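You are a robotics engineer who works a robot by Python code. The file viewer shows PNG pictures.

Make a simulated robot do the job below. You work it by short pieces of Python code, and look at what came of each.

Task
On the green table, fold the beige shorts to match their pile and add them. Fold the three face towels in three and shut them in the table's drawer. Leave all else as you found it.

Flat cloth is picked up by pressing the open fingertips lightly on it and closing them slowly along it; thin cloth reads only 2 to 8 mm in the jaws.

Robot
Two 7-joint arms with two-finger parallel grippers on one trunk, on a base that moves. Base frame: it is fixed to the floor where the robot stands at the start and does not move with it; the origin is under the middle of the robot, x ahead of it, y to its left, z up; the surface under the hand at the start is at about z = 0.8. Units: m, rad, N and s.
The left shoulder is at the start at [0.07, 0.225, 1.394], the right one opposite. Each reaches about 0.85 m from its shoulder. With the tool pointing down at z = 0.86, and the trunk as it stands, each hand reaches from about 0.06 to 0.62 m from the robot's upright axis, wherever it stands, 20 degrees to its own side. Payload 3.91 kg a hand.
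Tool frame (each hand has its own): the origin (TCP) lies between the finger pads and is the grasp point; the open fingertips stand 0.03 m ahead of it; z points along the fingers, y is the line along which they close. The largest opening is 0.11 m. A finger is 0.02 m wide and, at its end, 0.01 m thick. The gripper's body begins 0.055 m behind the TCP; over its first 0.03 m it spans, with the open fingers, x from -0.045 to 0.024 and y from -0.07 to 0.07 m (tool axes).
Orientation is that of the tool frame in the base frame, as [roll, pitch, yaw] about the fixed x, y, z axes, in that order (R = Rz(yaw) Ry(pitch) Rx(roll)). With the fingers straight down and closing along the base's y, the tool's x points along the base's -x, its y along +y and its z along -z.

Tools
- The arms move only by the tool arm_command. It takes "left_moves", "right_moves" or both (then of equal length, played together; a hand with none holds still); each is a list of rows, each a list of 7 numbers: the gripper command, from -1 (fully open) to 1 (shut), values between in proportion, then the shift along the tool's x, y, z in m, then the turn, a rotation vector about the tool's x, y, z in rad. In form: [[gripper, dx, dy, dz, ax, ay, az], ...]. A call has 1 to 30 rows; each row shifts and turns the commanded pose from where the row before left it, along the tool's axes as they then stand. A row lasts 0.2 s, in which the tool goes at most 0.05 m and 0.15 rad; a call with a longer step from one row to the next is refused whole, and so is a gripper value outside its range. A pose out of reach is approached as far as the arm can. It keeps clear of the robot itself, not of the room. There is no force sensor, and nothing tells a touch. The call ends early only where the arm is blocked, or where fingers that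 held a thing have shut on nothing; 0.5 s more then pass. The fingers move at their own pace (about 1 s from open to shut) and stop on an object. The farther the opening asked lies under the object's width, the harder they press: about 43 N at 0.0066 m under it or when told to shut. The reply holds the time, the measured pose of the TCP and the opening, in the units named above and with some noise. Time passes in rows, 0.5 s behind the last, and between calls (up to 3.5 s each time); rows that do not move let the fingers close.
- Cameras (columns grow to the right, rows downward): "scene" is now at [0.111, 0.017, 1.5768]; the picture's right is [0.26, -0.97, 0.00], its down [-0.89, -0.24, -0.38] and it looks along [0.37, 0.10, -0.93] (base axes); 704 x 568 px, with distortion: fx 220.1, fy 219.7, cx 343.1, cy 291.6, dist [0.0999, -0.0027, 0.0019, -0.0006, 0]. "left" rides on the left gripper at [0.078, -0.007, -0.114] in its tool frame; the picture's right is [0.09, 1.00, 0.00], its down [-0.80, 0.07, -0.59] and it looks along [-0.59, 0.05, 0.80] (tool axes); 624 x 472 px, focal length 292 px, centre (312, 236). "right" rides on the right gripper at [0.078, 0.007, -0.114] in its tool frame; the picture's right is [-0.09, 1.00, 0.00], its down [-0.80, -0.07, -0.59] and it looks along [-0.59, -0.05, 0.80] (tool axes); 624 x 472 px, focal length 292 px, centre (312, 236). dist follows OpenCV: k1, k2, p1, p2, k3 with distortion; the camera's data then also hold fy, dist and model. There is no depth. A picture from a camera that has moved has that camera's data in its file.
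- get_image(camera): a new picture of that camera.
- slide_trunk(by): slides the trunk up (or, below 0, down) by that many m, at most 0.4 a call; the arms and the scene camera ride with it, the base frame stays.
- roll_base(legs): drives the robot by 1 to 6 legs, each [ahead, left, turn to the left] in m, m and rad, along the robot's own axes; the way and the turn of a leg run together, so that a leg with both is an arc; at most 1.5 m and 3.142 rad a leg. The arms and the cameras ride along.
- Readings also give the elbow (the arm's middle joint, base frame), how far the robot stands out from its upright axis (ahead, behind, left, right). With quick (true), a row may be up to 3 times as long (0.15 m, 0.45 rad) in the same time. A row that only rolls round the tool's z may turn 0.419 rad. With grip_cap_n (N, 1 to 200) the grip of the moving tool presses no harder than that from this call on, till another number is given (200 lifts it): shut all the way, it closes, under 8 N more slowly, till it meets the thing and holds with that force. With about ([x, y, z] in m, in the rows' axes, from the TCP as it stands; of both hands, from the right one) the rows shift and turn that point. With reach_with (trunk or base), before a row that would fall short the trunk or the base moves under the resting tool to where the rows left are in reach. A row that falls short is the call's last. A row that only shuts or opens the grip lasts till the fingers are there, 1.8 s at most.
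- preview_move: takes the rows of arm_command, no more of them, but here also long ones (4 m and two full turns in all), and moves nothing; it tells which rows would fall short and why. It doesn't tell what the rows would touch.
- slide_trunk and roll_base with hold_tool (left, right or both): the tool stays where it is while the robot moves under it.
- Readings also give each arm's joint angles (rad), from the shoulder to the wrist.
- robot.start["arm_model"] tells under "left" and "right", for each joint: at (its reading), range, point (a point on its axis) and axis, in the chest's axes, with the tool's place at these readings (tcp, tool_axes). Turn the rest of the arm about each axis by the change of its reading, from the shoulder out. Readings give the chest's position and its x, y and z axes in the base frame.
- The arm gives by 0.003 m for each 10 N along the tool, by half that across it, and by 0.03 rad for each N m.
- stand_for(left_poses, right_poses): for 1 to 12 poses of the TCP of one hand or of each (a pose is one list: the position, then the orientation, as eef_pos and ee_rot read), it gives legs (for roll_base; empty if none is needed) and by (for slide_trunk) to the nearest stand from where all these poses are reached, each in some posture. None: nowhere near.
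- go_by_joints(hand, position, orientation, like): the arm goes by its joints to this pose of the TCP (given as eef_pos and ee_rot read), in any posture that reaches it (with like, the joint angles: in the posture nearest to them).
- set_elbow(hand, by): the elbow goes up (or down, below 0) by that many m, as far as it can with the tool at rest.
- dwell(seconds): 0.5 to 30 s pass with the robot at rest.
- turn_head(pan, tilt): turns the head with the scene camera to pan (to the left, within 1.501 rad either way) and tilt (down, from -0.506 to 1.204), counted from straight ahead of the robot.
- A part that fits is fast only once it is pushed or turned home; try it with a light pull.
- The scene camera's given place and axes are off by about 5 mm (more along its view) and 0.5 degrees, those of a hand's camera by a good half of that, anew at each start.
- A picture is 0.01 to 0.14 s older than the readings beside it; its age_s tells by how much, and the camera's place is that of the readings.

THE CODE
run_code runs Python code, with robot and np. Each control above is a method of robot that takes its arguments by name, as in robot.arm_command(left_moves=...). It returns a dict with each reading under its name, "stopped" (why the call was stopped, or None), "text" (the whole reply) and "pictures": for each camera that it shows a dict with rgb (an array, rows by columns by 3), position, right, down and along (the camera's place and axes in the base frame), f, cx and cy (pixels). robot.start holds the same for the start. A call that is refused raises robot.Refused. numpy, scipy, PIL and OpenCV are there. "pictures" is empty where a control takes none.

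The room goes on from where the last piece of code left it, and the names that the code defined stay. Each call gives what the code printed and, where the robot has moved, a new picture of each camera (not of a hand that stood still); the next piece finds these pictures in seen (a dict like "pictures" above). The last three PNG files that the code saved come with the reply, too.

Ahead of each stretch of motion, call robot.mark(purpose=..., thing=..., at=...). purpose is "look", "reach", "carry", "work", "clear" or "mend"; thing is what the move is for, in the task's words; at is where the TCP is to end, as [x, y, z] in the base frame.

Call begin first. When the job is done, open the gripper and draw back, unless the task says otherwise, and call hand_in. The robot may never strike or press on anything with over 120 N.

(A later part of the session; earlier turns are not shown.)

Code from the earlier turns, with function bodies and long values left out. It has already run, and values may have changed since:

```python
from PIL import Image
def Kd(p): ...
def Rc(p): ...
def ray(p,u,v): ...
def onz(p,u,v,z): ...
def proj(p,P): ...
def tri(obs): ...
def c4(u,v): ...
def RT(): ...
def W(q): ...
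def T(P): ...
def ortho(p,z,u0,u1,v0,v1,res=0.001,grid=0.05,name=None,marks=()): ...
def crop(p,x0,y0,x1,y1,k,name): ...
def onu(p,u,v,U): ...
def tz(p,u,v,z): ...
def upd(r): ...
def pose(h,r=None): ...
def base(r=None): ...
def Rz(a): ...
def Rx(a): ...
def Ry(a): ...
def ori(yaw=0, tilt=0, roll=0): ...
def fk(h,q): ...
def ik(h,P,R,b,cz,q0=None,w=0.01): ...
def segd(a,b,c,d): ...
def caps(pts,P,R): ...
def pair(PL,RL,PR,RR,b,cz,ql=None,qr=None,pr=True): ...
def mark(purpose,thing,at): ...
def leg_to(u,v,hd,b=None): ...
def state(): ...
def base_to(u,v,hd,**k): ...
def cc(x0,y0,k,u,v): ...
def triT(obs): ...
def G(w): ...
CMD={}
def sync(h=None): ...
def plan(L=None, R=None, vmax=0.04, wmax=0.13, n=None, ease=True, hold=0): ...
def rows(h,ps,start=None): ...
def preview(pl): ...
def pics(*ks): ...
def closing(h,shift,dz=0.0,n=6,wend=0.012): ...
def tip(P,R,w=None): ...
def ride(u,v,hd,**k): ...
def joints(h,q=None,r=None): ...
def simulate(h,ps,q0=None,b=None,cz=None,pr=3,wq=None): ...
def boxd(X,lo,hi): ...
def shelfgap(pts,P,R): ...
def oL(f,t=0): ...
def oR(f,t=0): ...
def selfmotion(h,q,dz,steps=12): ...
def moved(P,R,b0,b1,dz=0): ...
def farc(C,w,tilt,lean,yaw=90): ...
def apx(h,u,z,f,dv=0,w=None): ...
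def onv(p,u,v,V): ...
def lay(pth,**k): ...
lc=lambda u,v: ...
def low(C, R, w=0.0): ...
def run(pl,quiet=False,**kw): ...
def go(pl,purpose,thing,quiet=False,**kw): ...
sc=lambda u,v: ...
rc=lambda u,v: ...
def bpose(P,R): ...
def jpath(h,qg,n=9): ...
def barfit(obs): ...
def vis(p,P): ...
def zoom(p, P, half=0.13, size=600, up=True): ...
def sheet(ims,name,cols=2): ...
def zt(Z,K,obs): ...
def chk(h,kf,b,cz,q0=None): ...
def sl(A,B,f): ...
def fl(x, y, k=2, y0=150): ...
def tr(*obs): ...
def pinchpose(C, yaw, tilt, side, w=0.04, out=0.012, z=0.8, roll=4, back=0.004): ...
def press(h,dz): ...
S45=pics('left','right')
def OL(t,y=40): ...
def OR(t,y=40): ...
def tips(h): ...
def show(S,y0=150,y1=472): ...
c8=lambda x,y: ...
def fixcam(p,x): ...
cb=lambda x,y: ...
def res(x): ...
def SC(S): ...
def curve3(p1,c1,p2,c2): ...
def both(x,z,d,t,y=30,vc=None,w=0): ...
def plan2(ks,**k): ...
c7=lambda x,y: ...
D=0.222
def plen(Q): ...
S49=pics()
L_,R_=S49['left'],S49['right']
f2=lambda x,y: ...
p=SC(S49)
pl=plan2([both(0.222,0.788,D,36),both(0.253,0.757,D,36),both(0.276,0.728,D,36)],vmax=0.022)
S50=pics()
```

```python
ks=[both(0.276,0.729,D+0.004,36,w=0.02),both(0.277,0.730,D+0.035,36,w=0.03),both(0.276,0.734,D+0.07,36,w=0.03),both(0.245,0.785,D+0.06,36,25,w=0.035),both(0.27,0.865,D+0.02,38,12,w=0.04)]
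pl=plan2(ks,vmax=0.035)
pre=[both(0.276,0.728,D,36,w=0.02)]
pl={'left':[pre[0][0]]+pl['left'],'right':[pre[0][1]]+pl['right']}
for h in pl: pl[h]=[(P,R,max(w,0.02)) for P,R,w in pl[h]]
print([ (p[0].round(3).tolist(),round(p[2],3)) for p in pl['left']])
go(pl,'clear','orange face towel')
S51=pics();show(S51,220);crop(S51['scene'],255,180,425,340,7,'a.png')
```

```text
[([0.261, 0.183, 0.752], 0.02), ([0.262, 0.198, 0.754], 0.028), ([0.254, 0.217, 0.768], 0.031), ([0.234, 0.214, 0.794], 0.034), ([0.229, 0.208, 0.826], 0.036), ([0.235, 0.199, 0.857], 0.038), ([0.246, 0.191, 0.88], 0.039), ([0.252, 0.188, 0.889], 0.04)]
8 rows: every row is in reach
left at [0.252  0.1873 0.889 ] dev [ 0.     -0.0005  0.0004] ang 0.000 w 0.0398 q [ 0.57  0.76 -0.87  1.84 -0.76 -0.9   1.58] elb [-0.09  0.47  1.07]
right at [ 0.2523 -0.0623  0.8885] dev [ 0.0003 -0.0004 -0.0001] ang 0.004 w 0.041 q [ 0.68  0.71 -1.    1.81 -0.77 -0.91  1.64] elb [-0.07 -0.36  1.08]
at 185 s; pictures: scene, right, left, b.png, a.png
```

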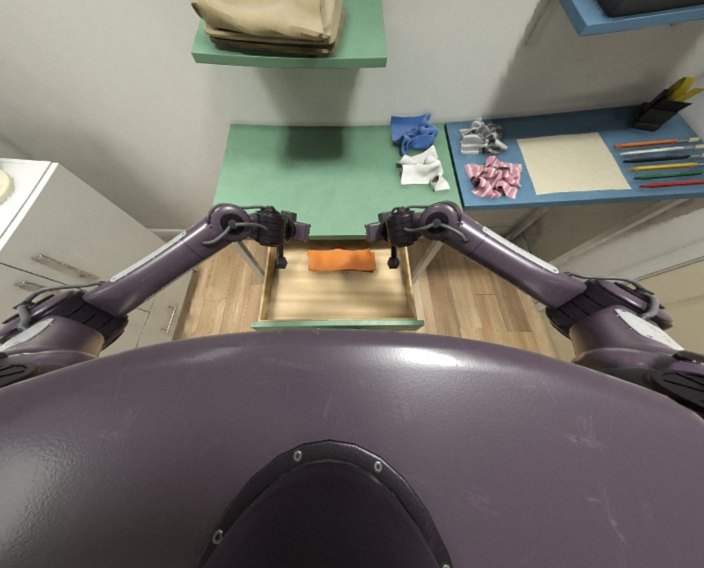

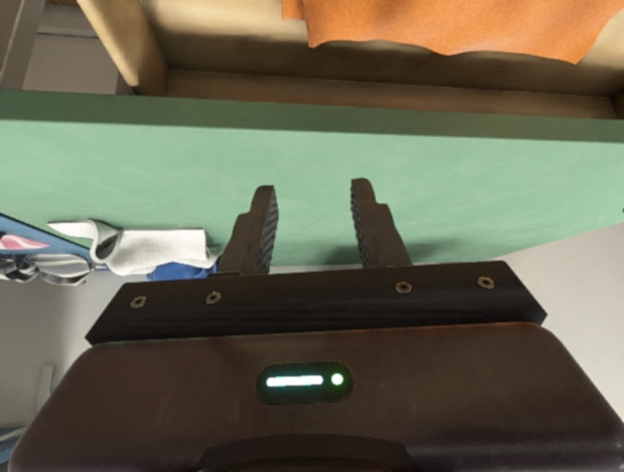

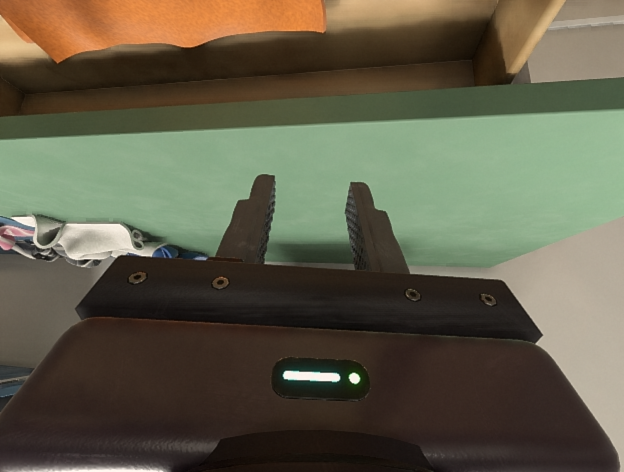

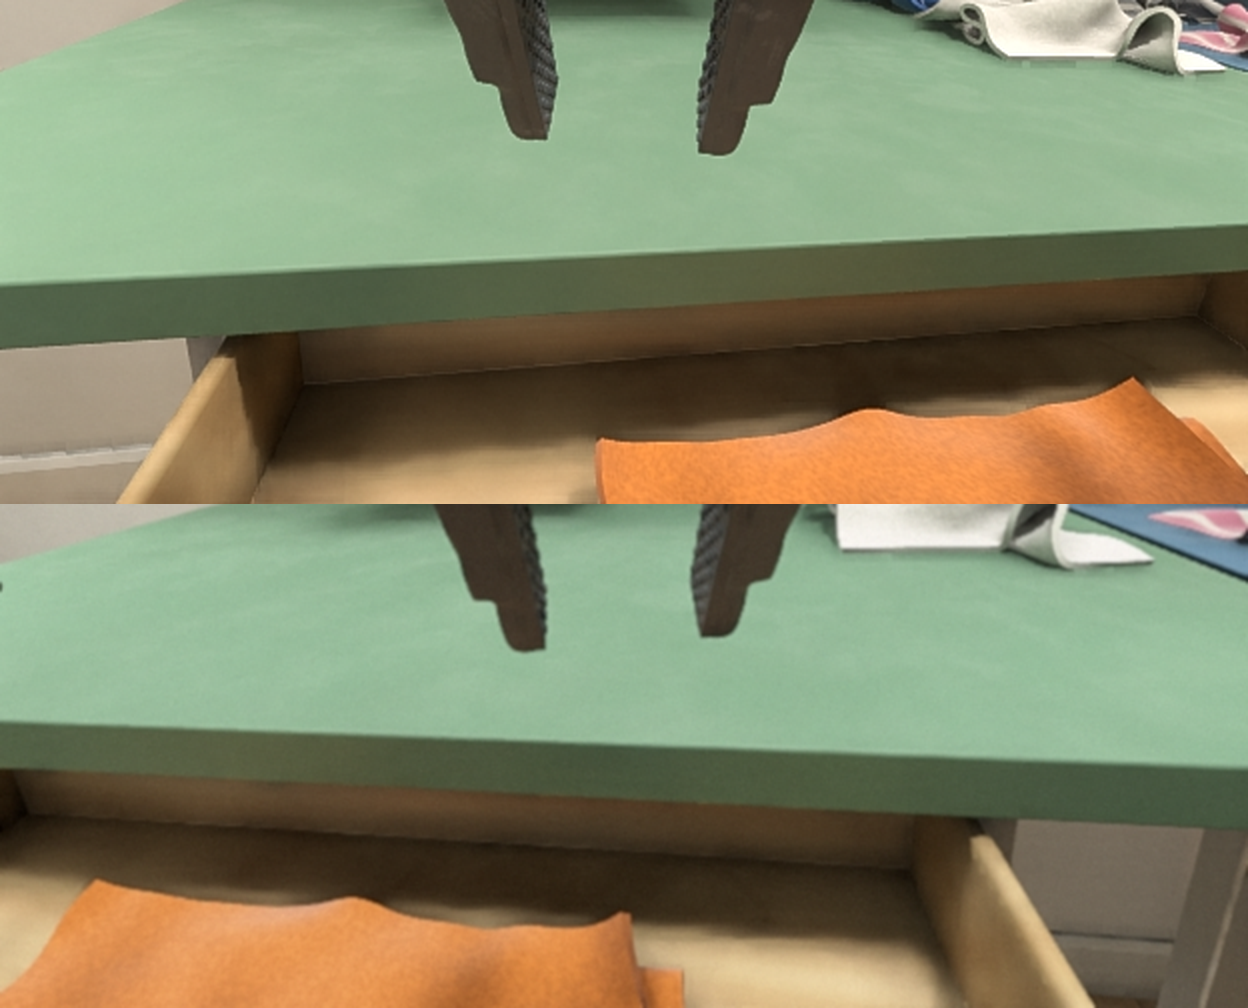

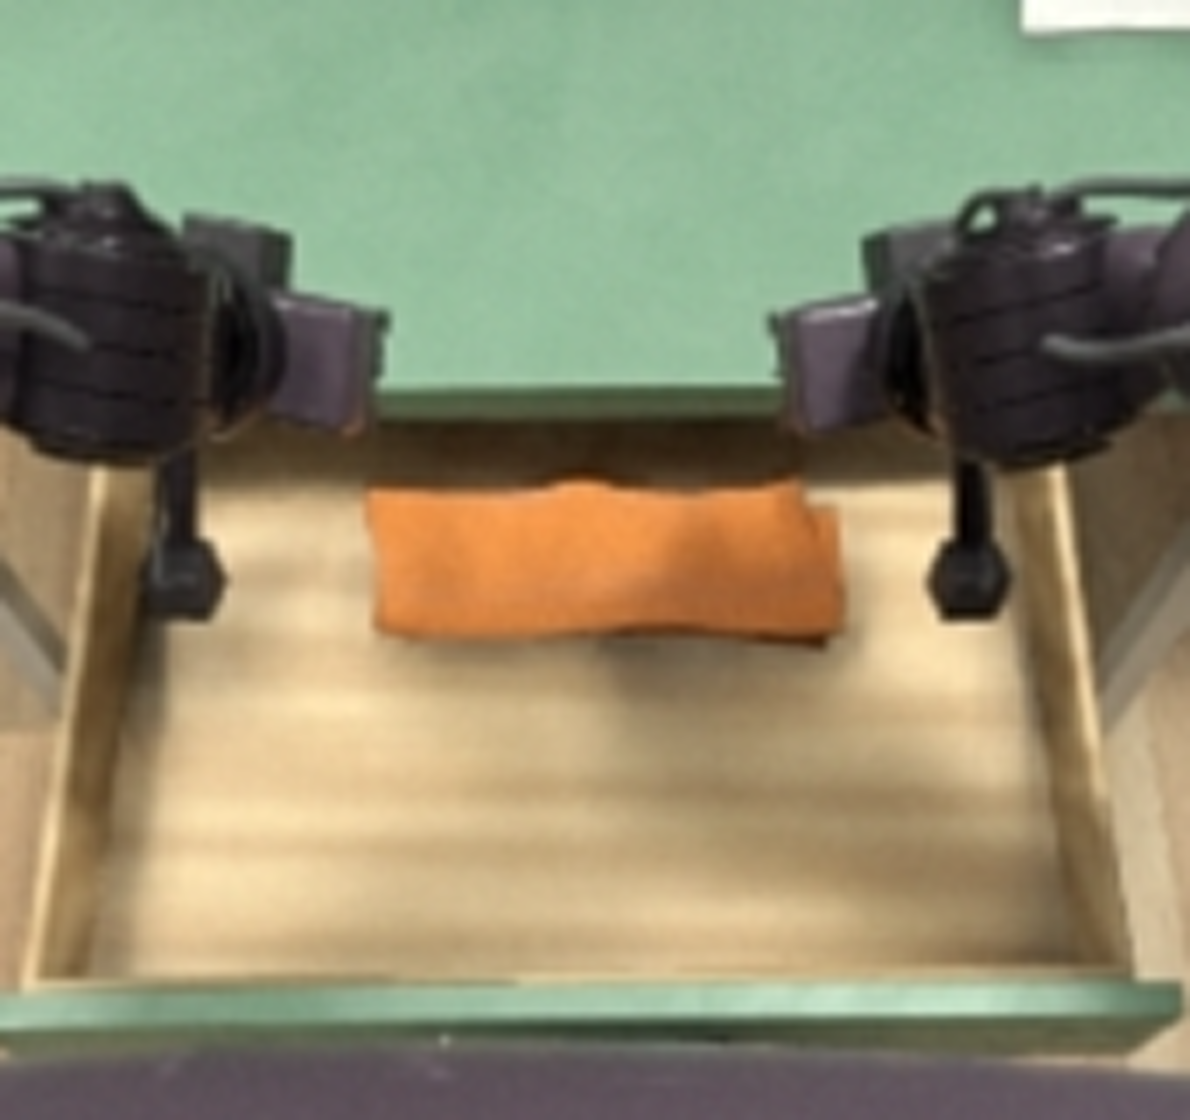

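```python
p=SC(S51);L_,R_=S51['left'],S51['right']
print('outline',[tz(p,*c7(*a),0.715).round(3) for a in [(367,490),(378,630),(600,625),(845,635),(835,508),(590,480),(650,492)]])
print('top corners',tr((L_,*f2(600,437)),(R_,*f2(97,881))),tr((L_,*f2(1133,377)),(R_,*f2(627,912))),tr((L_,*f2(868,409)),(R_,*f2(355,898))))
mark('reach','white face towel',[0.32,-0.37,0.89])
ride(-0.235,-0.26,0)
NL=np.array([0.5252,-0.1752]);NR=np.array([0.4983,-0.3492])
KL,dL=pinchpose(NL+[0.011,0],0,40,1,w=0.04,out=0.010,z=0.798);KR,dR=pinchpose(NR+[0.011,0],0,38,-1,w=0.04,out=0.010,z=0.798)
pl=plan(L=[(KL[0]+[-0.03,0.008,0.04],KL[1],0.04)],R=[(KR[0]+[-0.03,-0.012,0.04],KR[1],0.04)],vmax=0.045)
print(chk('left',KL,(-0.235,-0.26,0),1.253),chk('right',KR,(-0.235,-0.26,0),1.253))
go(pl,'reach','white face towel')
S52=pics();show(S52,220)
```

```text
outline [array([0.294, 0.189, 0.715]), array([0.206, 0.178, 0.715]), array([0.209, 0.058, 0.715]), array([ 0.203, -0.075,  0.715]), array([ 0.282, -0.073,  0.715]), array([0.301, 0.064, 0.715]), array([0.293, 0.03 , 0.715])]
top corners (array([0.2889, 0.1824, 0.7292]), array([0.0019, 0.0019])) (array([ 0.2924, -0.0496,  0.7321]), array([0.0021, 0.0021])) (array([0.2985, 0.0685, 0.7203]), array([0.0023, 0.0023]))
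t 187.3 stopped None base [-0.234 -0.26 ] 0.0 chest z 1.2531
  left [ 0.3145 -0.1192  0.8892] zax [ 0.6  -0.12 -0.79] yax [0.2  0.98 0.  ] w 0.0398 q [ 0.57  0.76 -0.87  1.84 -0.77 -0.9   1.58] elb [-0.03  0.16  1.07]
  right [ 0.3171 -0.369   0.8885] zax [ 0.6   0.14 -0.79] yax [-0.22  0.98  0.  ] w 0.041 q [ 0.68  0.71 -1.    1.81 -0.77 -0.91  1.64] elb [-0.01 -0.67  1.08]
e 0.000 0.00 q [ 0.79 -0.19 -0.2   0.58  0.15 -0.69  0.17] elb [ 0.06 -0.09  1.06] e 0.000 0.00 q [ 0.65 -0.15 -0.21  0.82  0.14 -0.82  0.15] elb [ 0.03 -0.43  1.03]
6 rows: every row is in reach
left at [ 0.491  -0.1752  0.8688] dev [ 0.0004 -0.0001  0.0001] ang 0.004 w 0.0398 q [ 0.9   0.26 -0.96  0.99 -0.49 -0.78  1.37] elb [0.07 0.03 1.08]
right at [ 0.4649 -0.3525  0.8696] dev [0.0002 0.0008 0.0005] ang 0.004 w 0.041 q [ 0.89  0.35 -1.    1.13 -0.6  -0.8   1.52] elb [ 0.07 -0.57  1.08]
at 189 s; pictures: scene, right, left, b.png
```

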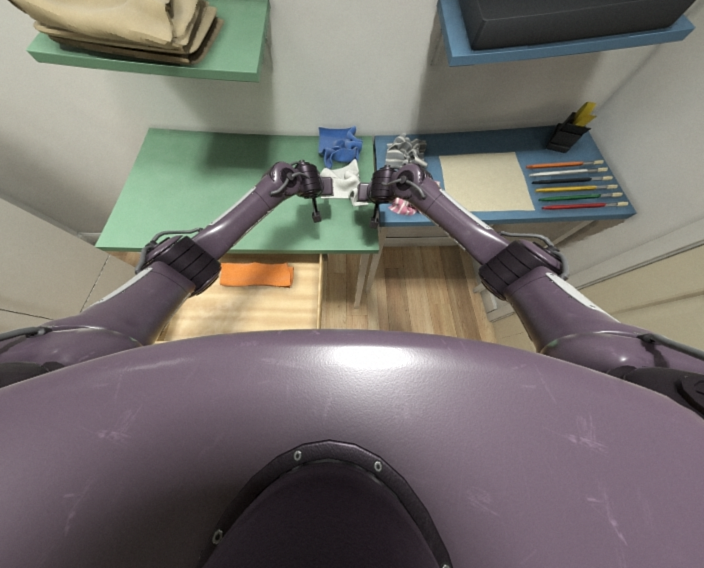

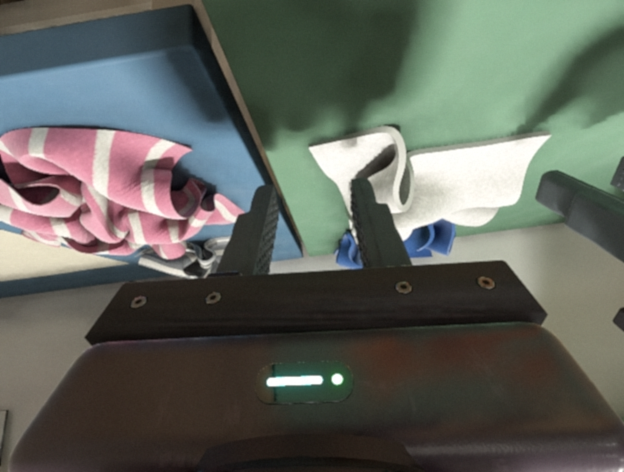

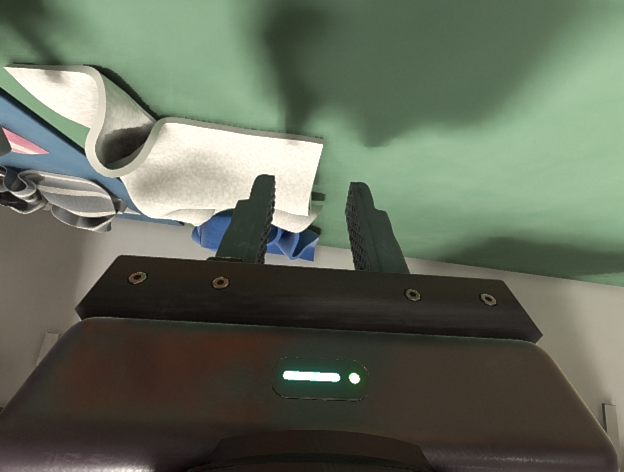

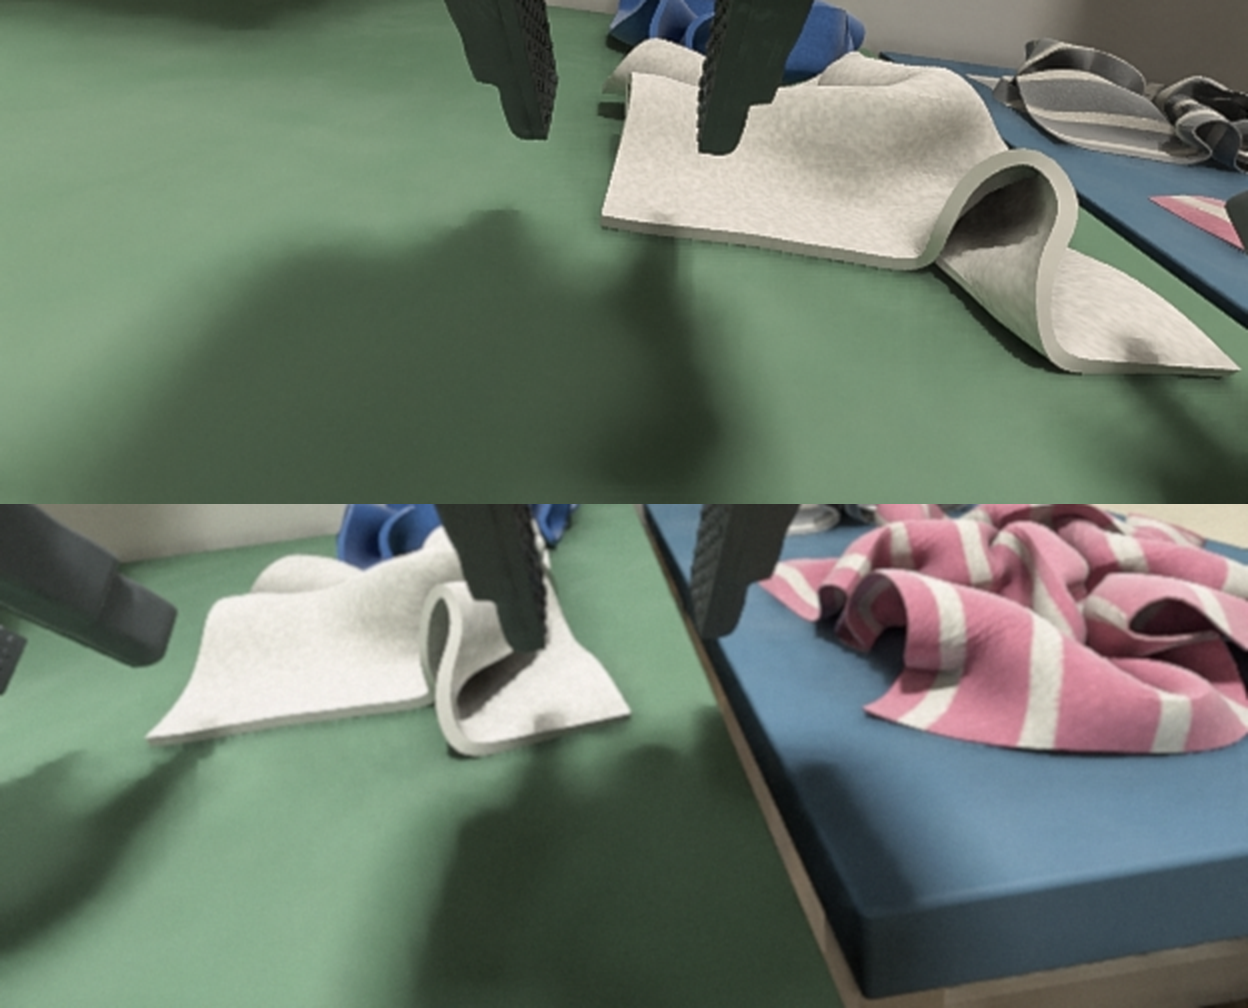

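```python
L_,R_=S52['left'],S52['right']
a=tr((L_,*f2(602,214)),(R_,*f2(146,738)));b=tr((L_,*f2(1240,368)),(R_,*f2(631,711)));print(a,b)
print(tz(L_,*f2(602,214),0.8045),tz(R_,*f2(631,711),0.8045))
print('left edge',[tz(L_,*f2(*q),z).round(3) for q,z in [((612,180),0.808),((620,150),0.813)]],'right edge',tz(R_,*f2(605,668),0.805).round(3))
NL=tz(L_,*f2(602,214),0.8045)[:2];NR=tz(R_,*f2(631,711),0.8045)[:2]
KL,dL=pinchpose(NL+[0.012,0],0,40,1,w=0.04,out=0.010,z=0.798);KR,dR=pinchpose(NR+[0.012,0.002],0,38,-1,w=0.04,out=0.010,z=0.798)
HRr=(CMD['right'][0]+[0.004,-0.012,0],CMD['right'][1],0.04)
pl=plan(L=[(KL[0]+[-0.006,0.001,0.012],KL[1],0.04),KL],R=[HRr,HRr],vmax=0.022)
go(pl,'reach','white face towel',hand='left')
S53=pics('left','right');show(S53,220)
```

```text
(array([ 0.5284, -0.1741,  0.8043]), array([0.0014, 0.0014])) (array([ 0.5   , -0.3495,  0.8042]), array([0.0012, 0.0012]))
[ 0.5253 -0.1741  0.8045] [ 0.5018 -0.3496  0.8045]
left edge [array([ 0.542, -0.176,  0.808]), array([ 0.556, -0.177,  0.813])] right edge [ 0.532 -0.342  0.805]
4 rows: every row is in reach
left at [ 0.5225 -0.1825  0.8306] dev [ 0.0008 -0.0004  0.0019] ang 0.005 w 0.0398 q [ 0.98  0.08 -1.    0.59 -0.37 -0.59  1.25] elb [ 0.09 -0.03  1.1 ]
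right at [ 0.4698 -0.3644  0.8694] dev [0.001  0.0009 0.0003] ang 0.004 w 0.041 q [ 0.9   0.36 -1.    1.11 -0.61 -0.78  1.51] elb [ 0.07 -0.57  1.08]
at 191 s; pictures: scene, right, left, b.png
```

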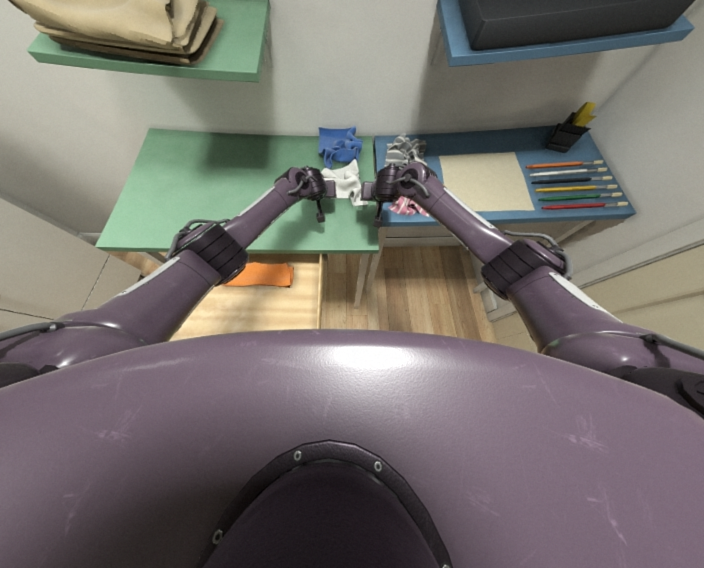

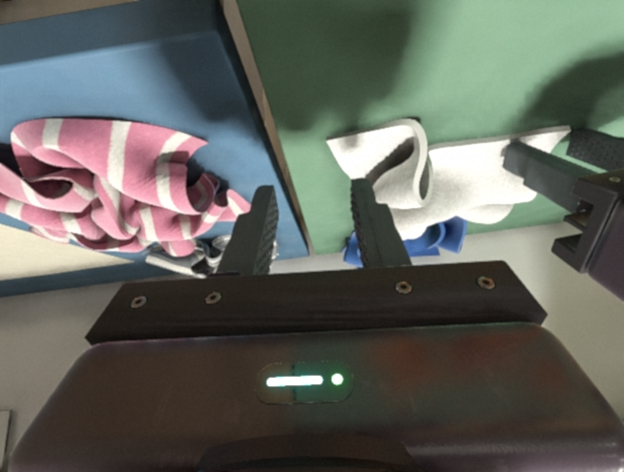

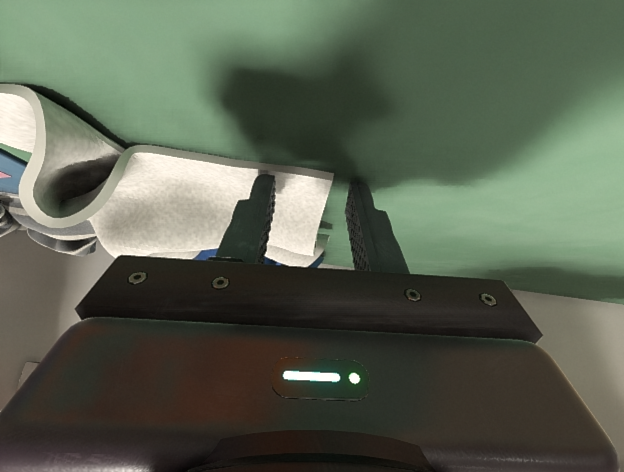

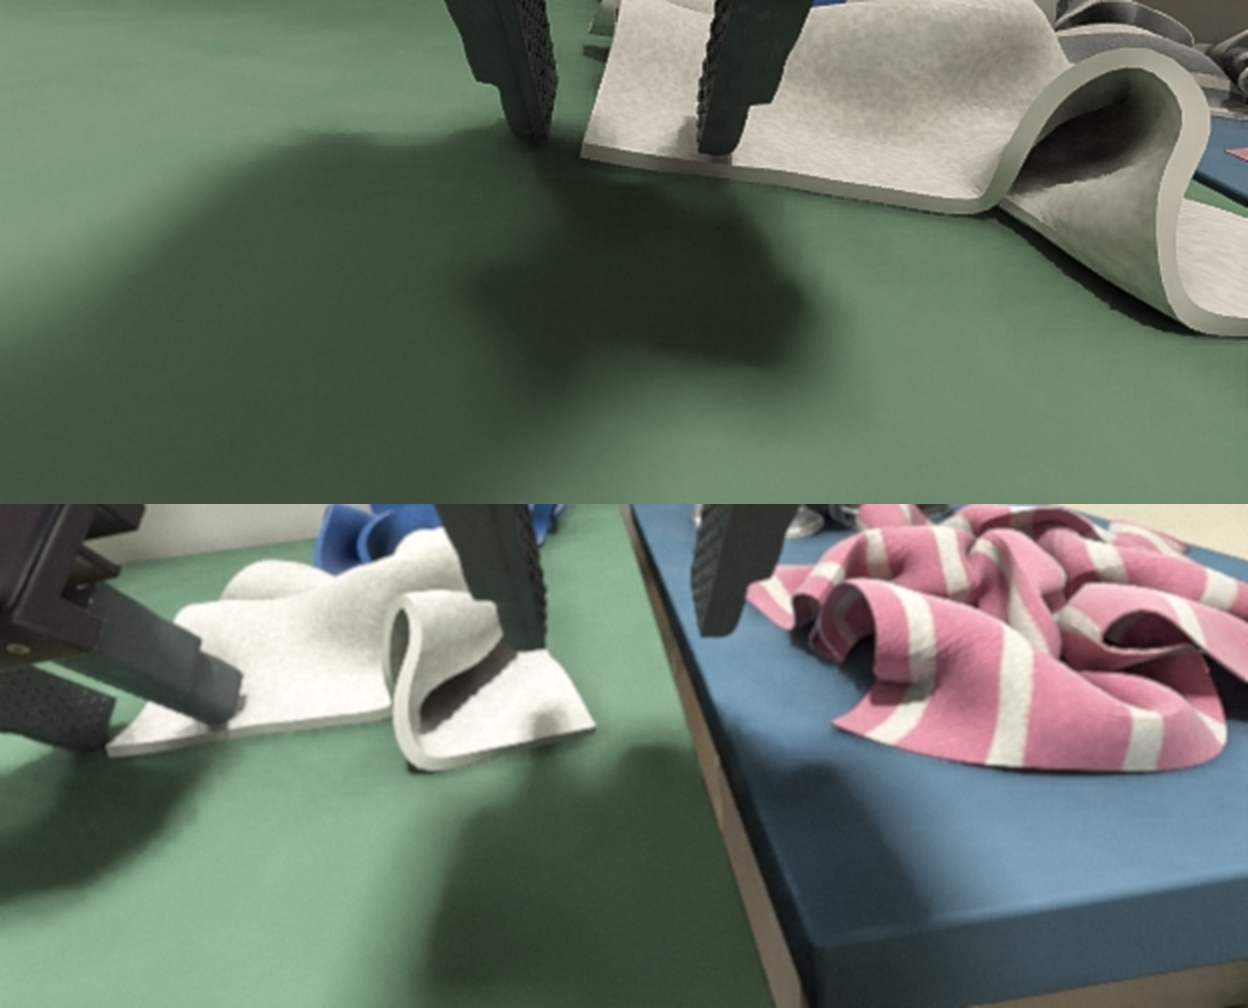

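```python
r=run({'left':closing('left',-dL*0.017,-0.001,n=5)})
S54=pics('left','right');show(S54,220)
```

```text
left at [ 0.5242 -0.1993  0.8309] dev [ 0.0025 -0.0002  0.0032] ang 0.007 w 0.0035 q [ 0.99  0.02 -1.01  0.53 -0.34 -0.59  1.24] elb [ 0.09 -0.04  1.1 ]
at 193 s; pictures: scene, left, b.png
```

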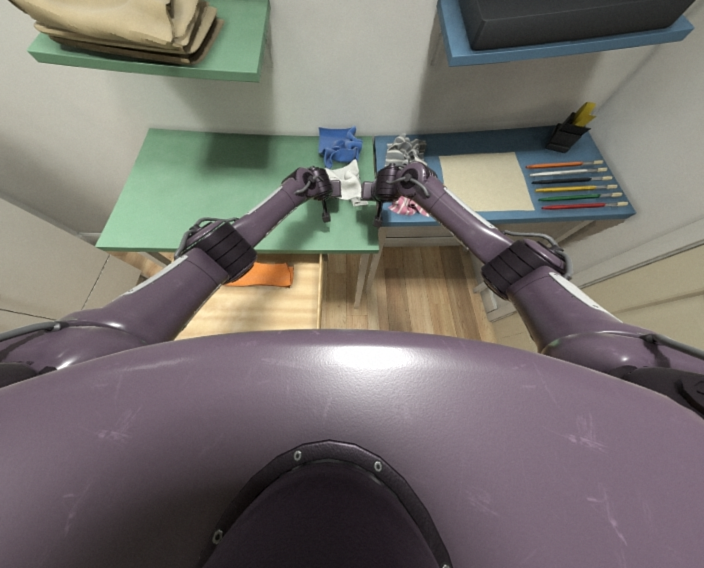

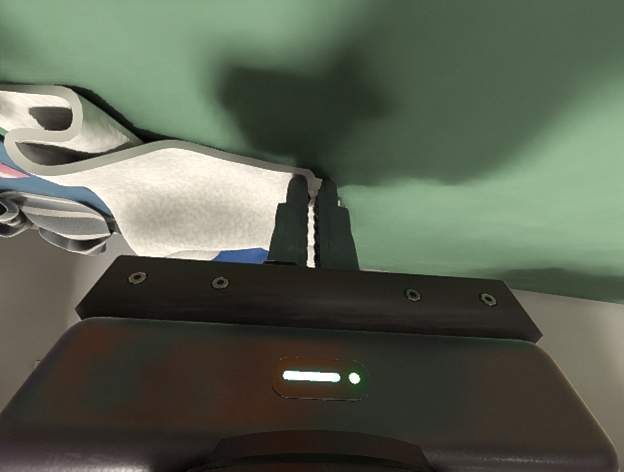

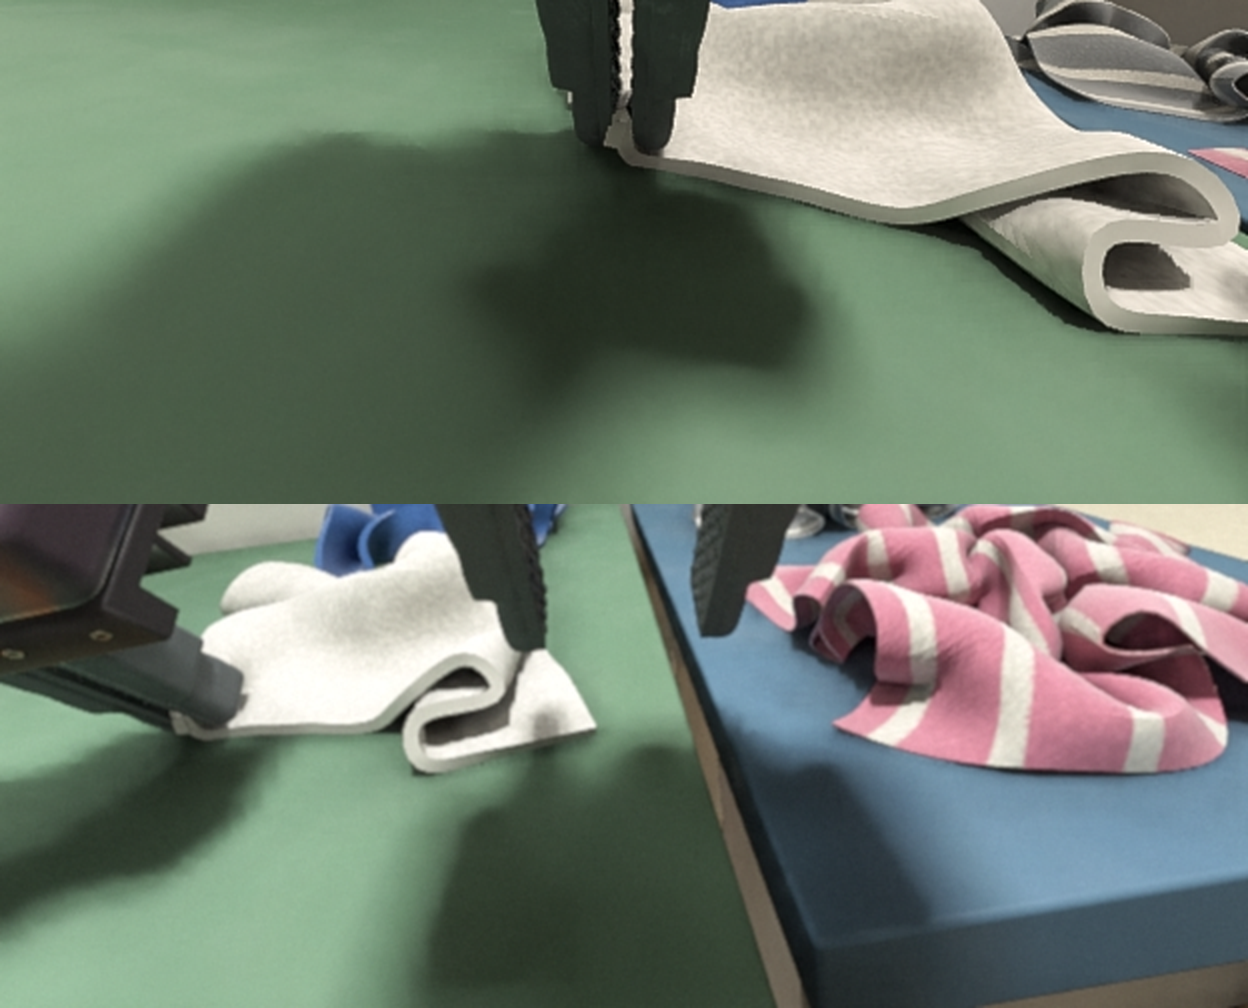

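```python
t=tips('left')
sheet([zoom(S54['left'],t,0.025)[0],zoom(S54['right'],t,0.03)[0],zoom(S45['left'],[0.4562,-0.1919,0.806],0.025)[0],zoom(S50['left'],[0.276,0.173,0.728],0.025)[0]],'a.png')
```

```text
at 193 s; pictures: a.png
```

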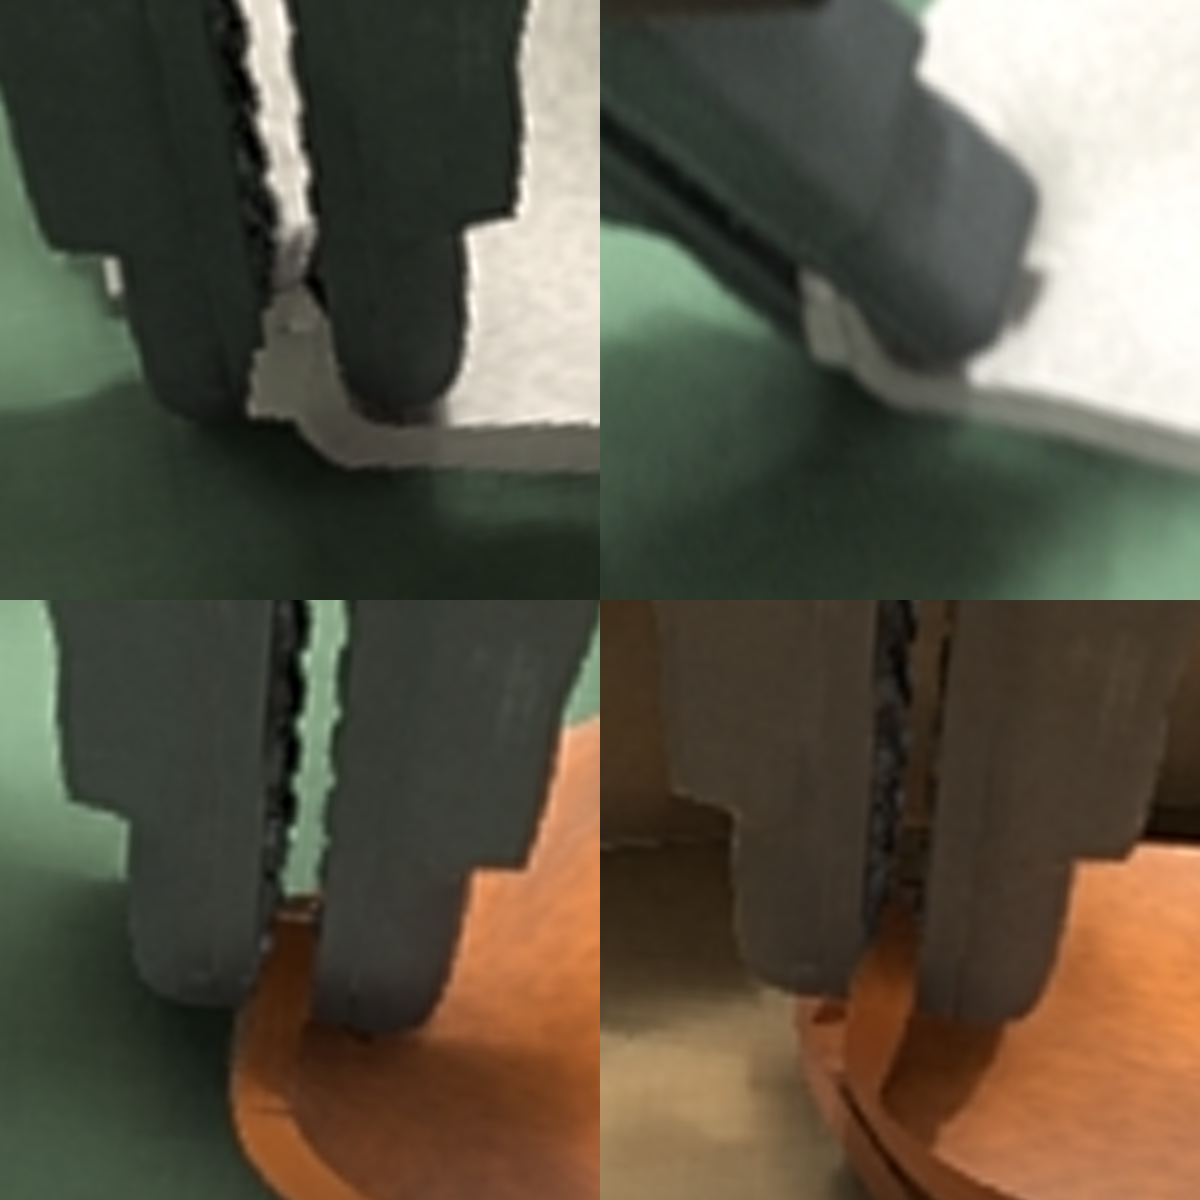

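```python
P,R,w=CMD['left'];PL=(P+[-0.012,0.052,0.014],ori(0,40),0)
KR,dR=pinchpose(NR+[0.013,0.002],0,38,-1,w=0.04,out=0.010,z=0.7975,roll=3)
pl=plan(L=[(P+[-0.006,0.035,0.012],R,0),PL,PL],R=[(KR[0]+[-0.02,-0.014,0.03],KR[1],0.04),(KR[0]+[-0.005,-0.002,0.011],KR[1],0.04),KR],vmax=0.025)
go(pl,'reach','white face towel')
S55=pics('left','right');show(S55,220)
```

```text
5 rows: every row is in reach
left at [ 0.5092 -0.1462  0.8423] dev [-0.0005  0.0009  0.0006] ang 0.007 w 0.0035 q [ 0.94  0.22 -1.03  0.81 -0.43 -0.69  1.3 ] elb [0.08 0.02 1.09]
right at [ 0.5017 -0.3375  0.8313] dev [0.0015 0.0017 0.003 ] ang 0.009 w 0.041 q [ 0.96  0.16 -1.08  0.76 -0.45 -0.66  1.38] elb [ 0.09 -0.52  1.09]
at 194 s; pictures: scene, right, left, b.png
```

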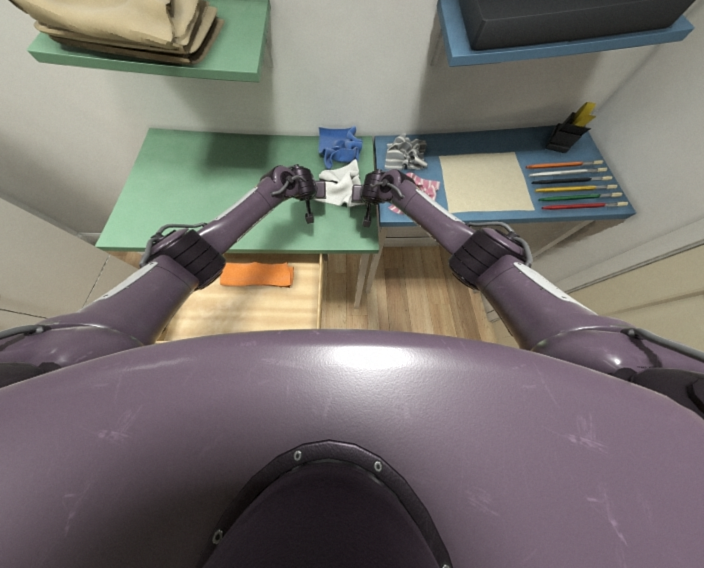

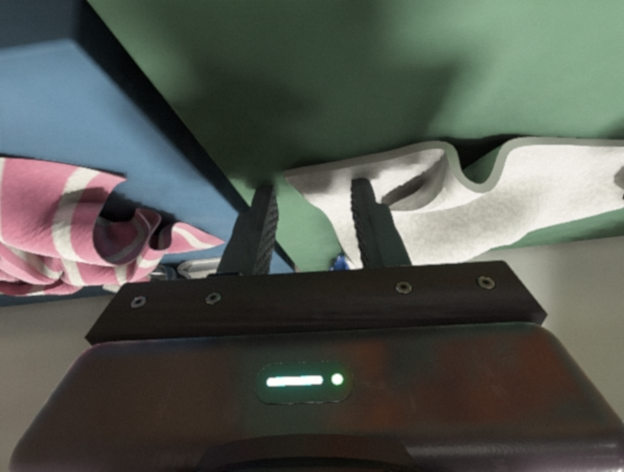

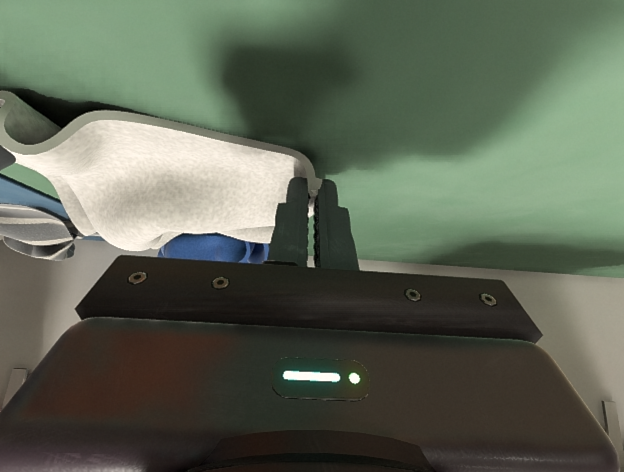

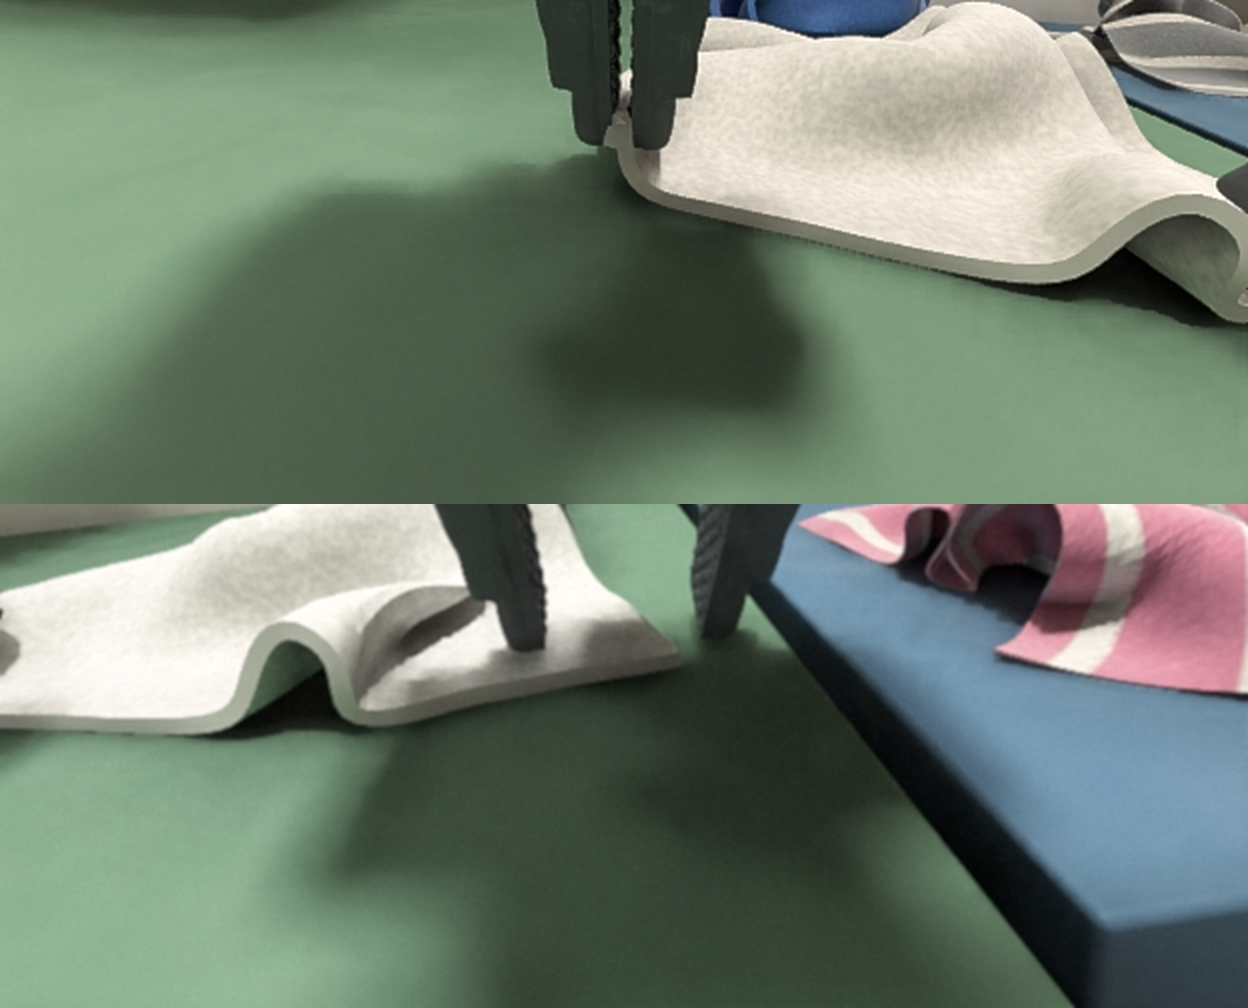

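```python
r=run({'right':closing('right',-dR*0.015+[-0.002,0,0],-0.0008,n=5)})
S56=pics('left','right');show(S56,220)
sheet([zoom(S56['right'],tips('right'),0.025)[0],zoom(S56['left'],tips('right'),0.04)[0]],'a.png');print(tips('left'),tips('right'))
```

```text
right at [ 0.5006 -0.3243  0.8321] dev [ 0.0024 -0.0002  0.0046] ang 0.012 w 0.0037 q [ 0.96  0.13 -1.08  0.74 -0.43 -0.68  1.39] elb [ 0.09 -0.51  1.09]
[ 0.5291 -0.1474  0.8194] [ 0.5193 -0.3232  0.8087]
at 196 s; pictures: scene, right, b.png, a.png
```

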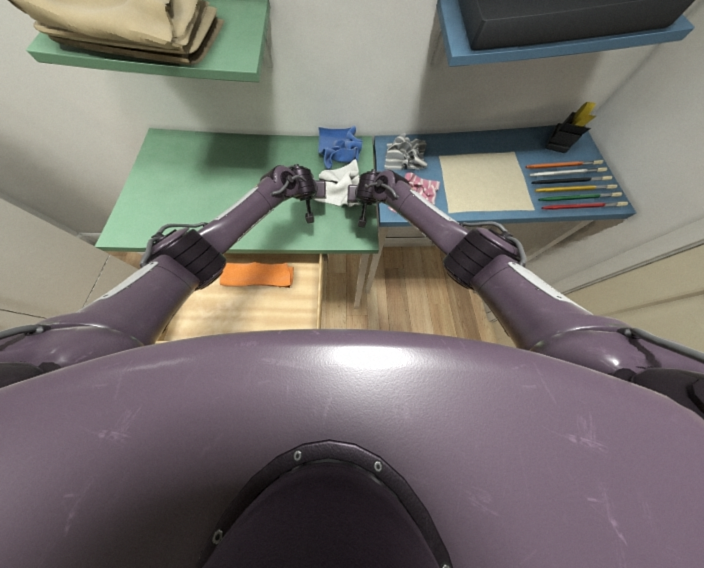

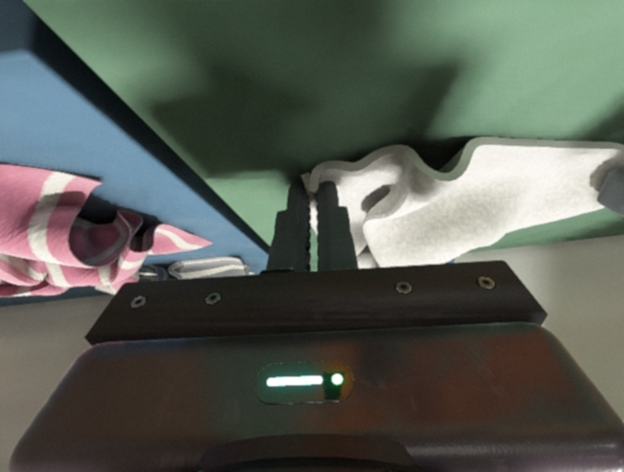

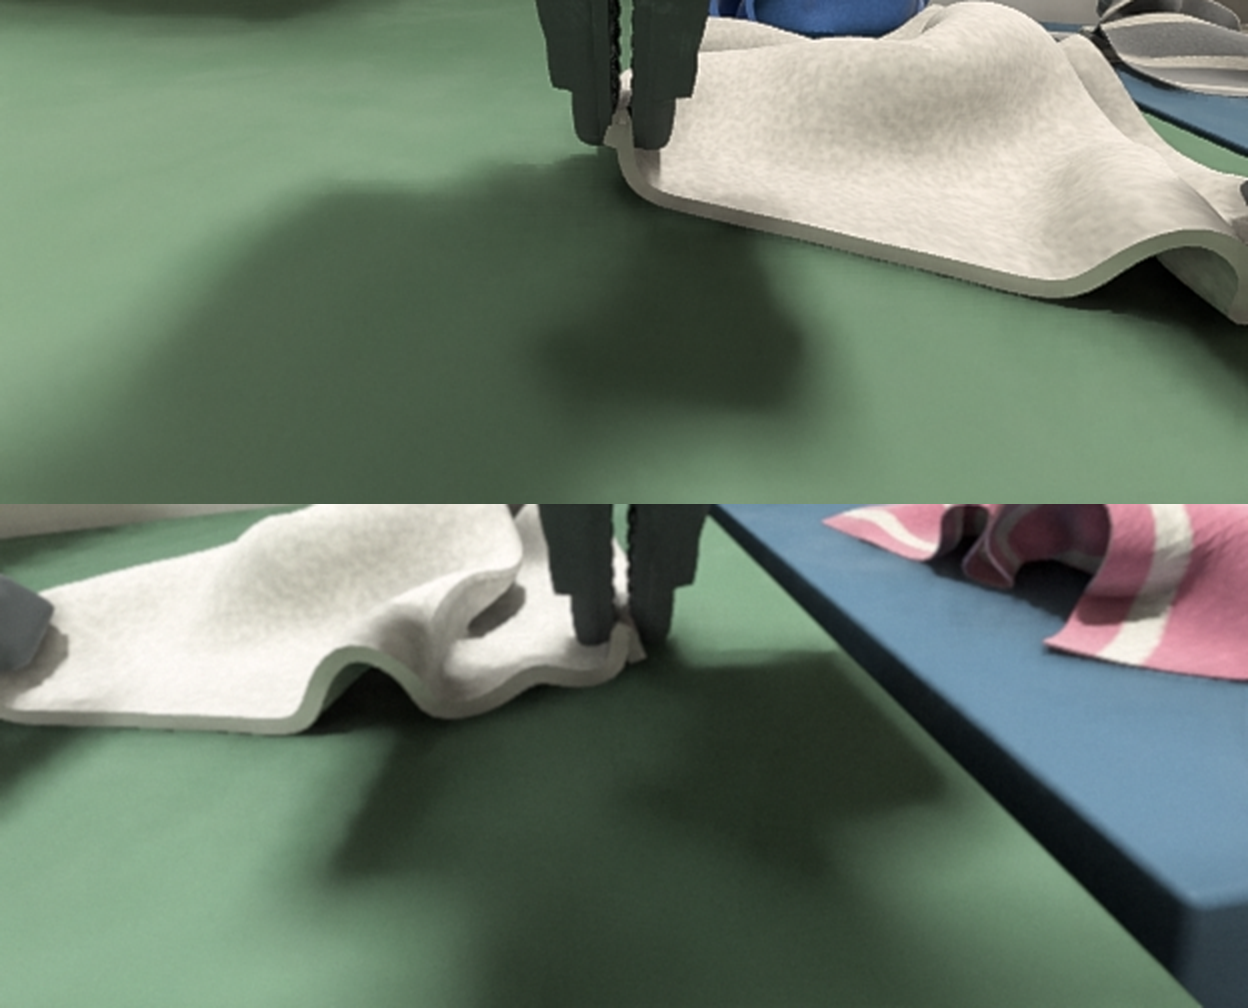

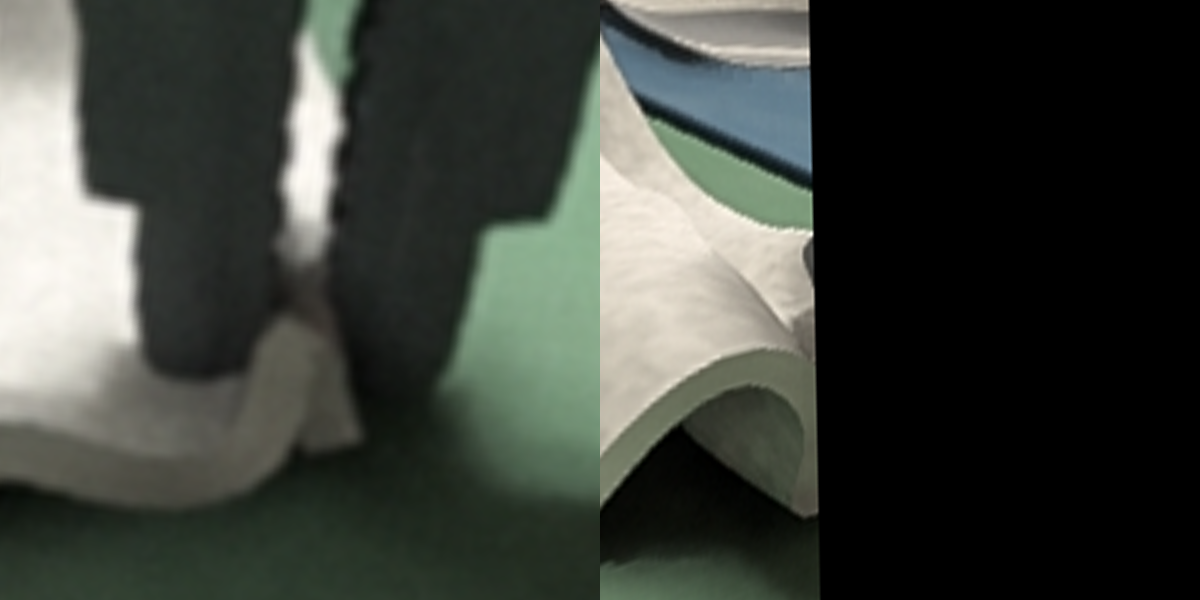

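```python
tl,trr=tips('left'),tips('right')
pl=plan(L=[tip(tl+[-0.012,0.005,0.04],OL(40,0),0),tip([0.46,-0.125,0.96],OL(42,4),0),tip([0.385,-0.11,1.085],OL(48,8),0)],
        R=[tip(trr+[-0.005,0.0,0.05],OR(39,0),0),tip([0.46,-0.315,0.96],OR(42,4),0),tip([0.385,-0.308,1.085],OR(48,8),0)],vmax=0.04)
go(pl,'carry','white face towel')
S57=pics();show(S57,220);crop(S57['scene'],245,125,405,255,7,'a.png')
```

```text
10 rows: every row is in reach
left at [ 0.3623 -0.1058  1.1061] dev [-0.0006  0.0011  0.001 ] ang 0.006 w 0.0034 q [ 0.99  0.66 -0.65  1.89 -1.48 -0.88  2.11] elb [0.05 0.14 1.13]
right at [ 0.3618 -0.3099  1.1046] dev [-0.0012  0.0012 -0.0005] ang 0.005 w 0.0037 q [ 0.62 -0.13 -0.16  1.79 -1.39 -1.63  1.42] elb [ 0.02 -0.44  1.02]
at 199 s; pictures: scene, right, left, b.png, a.png
```

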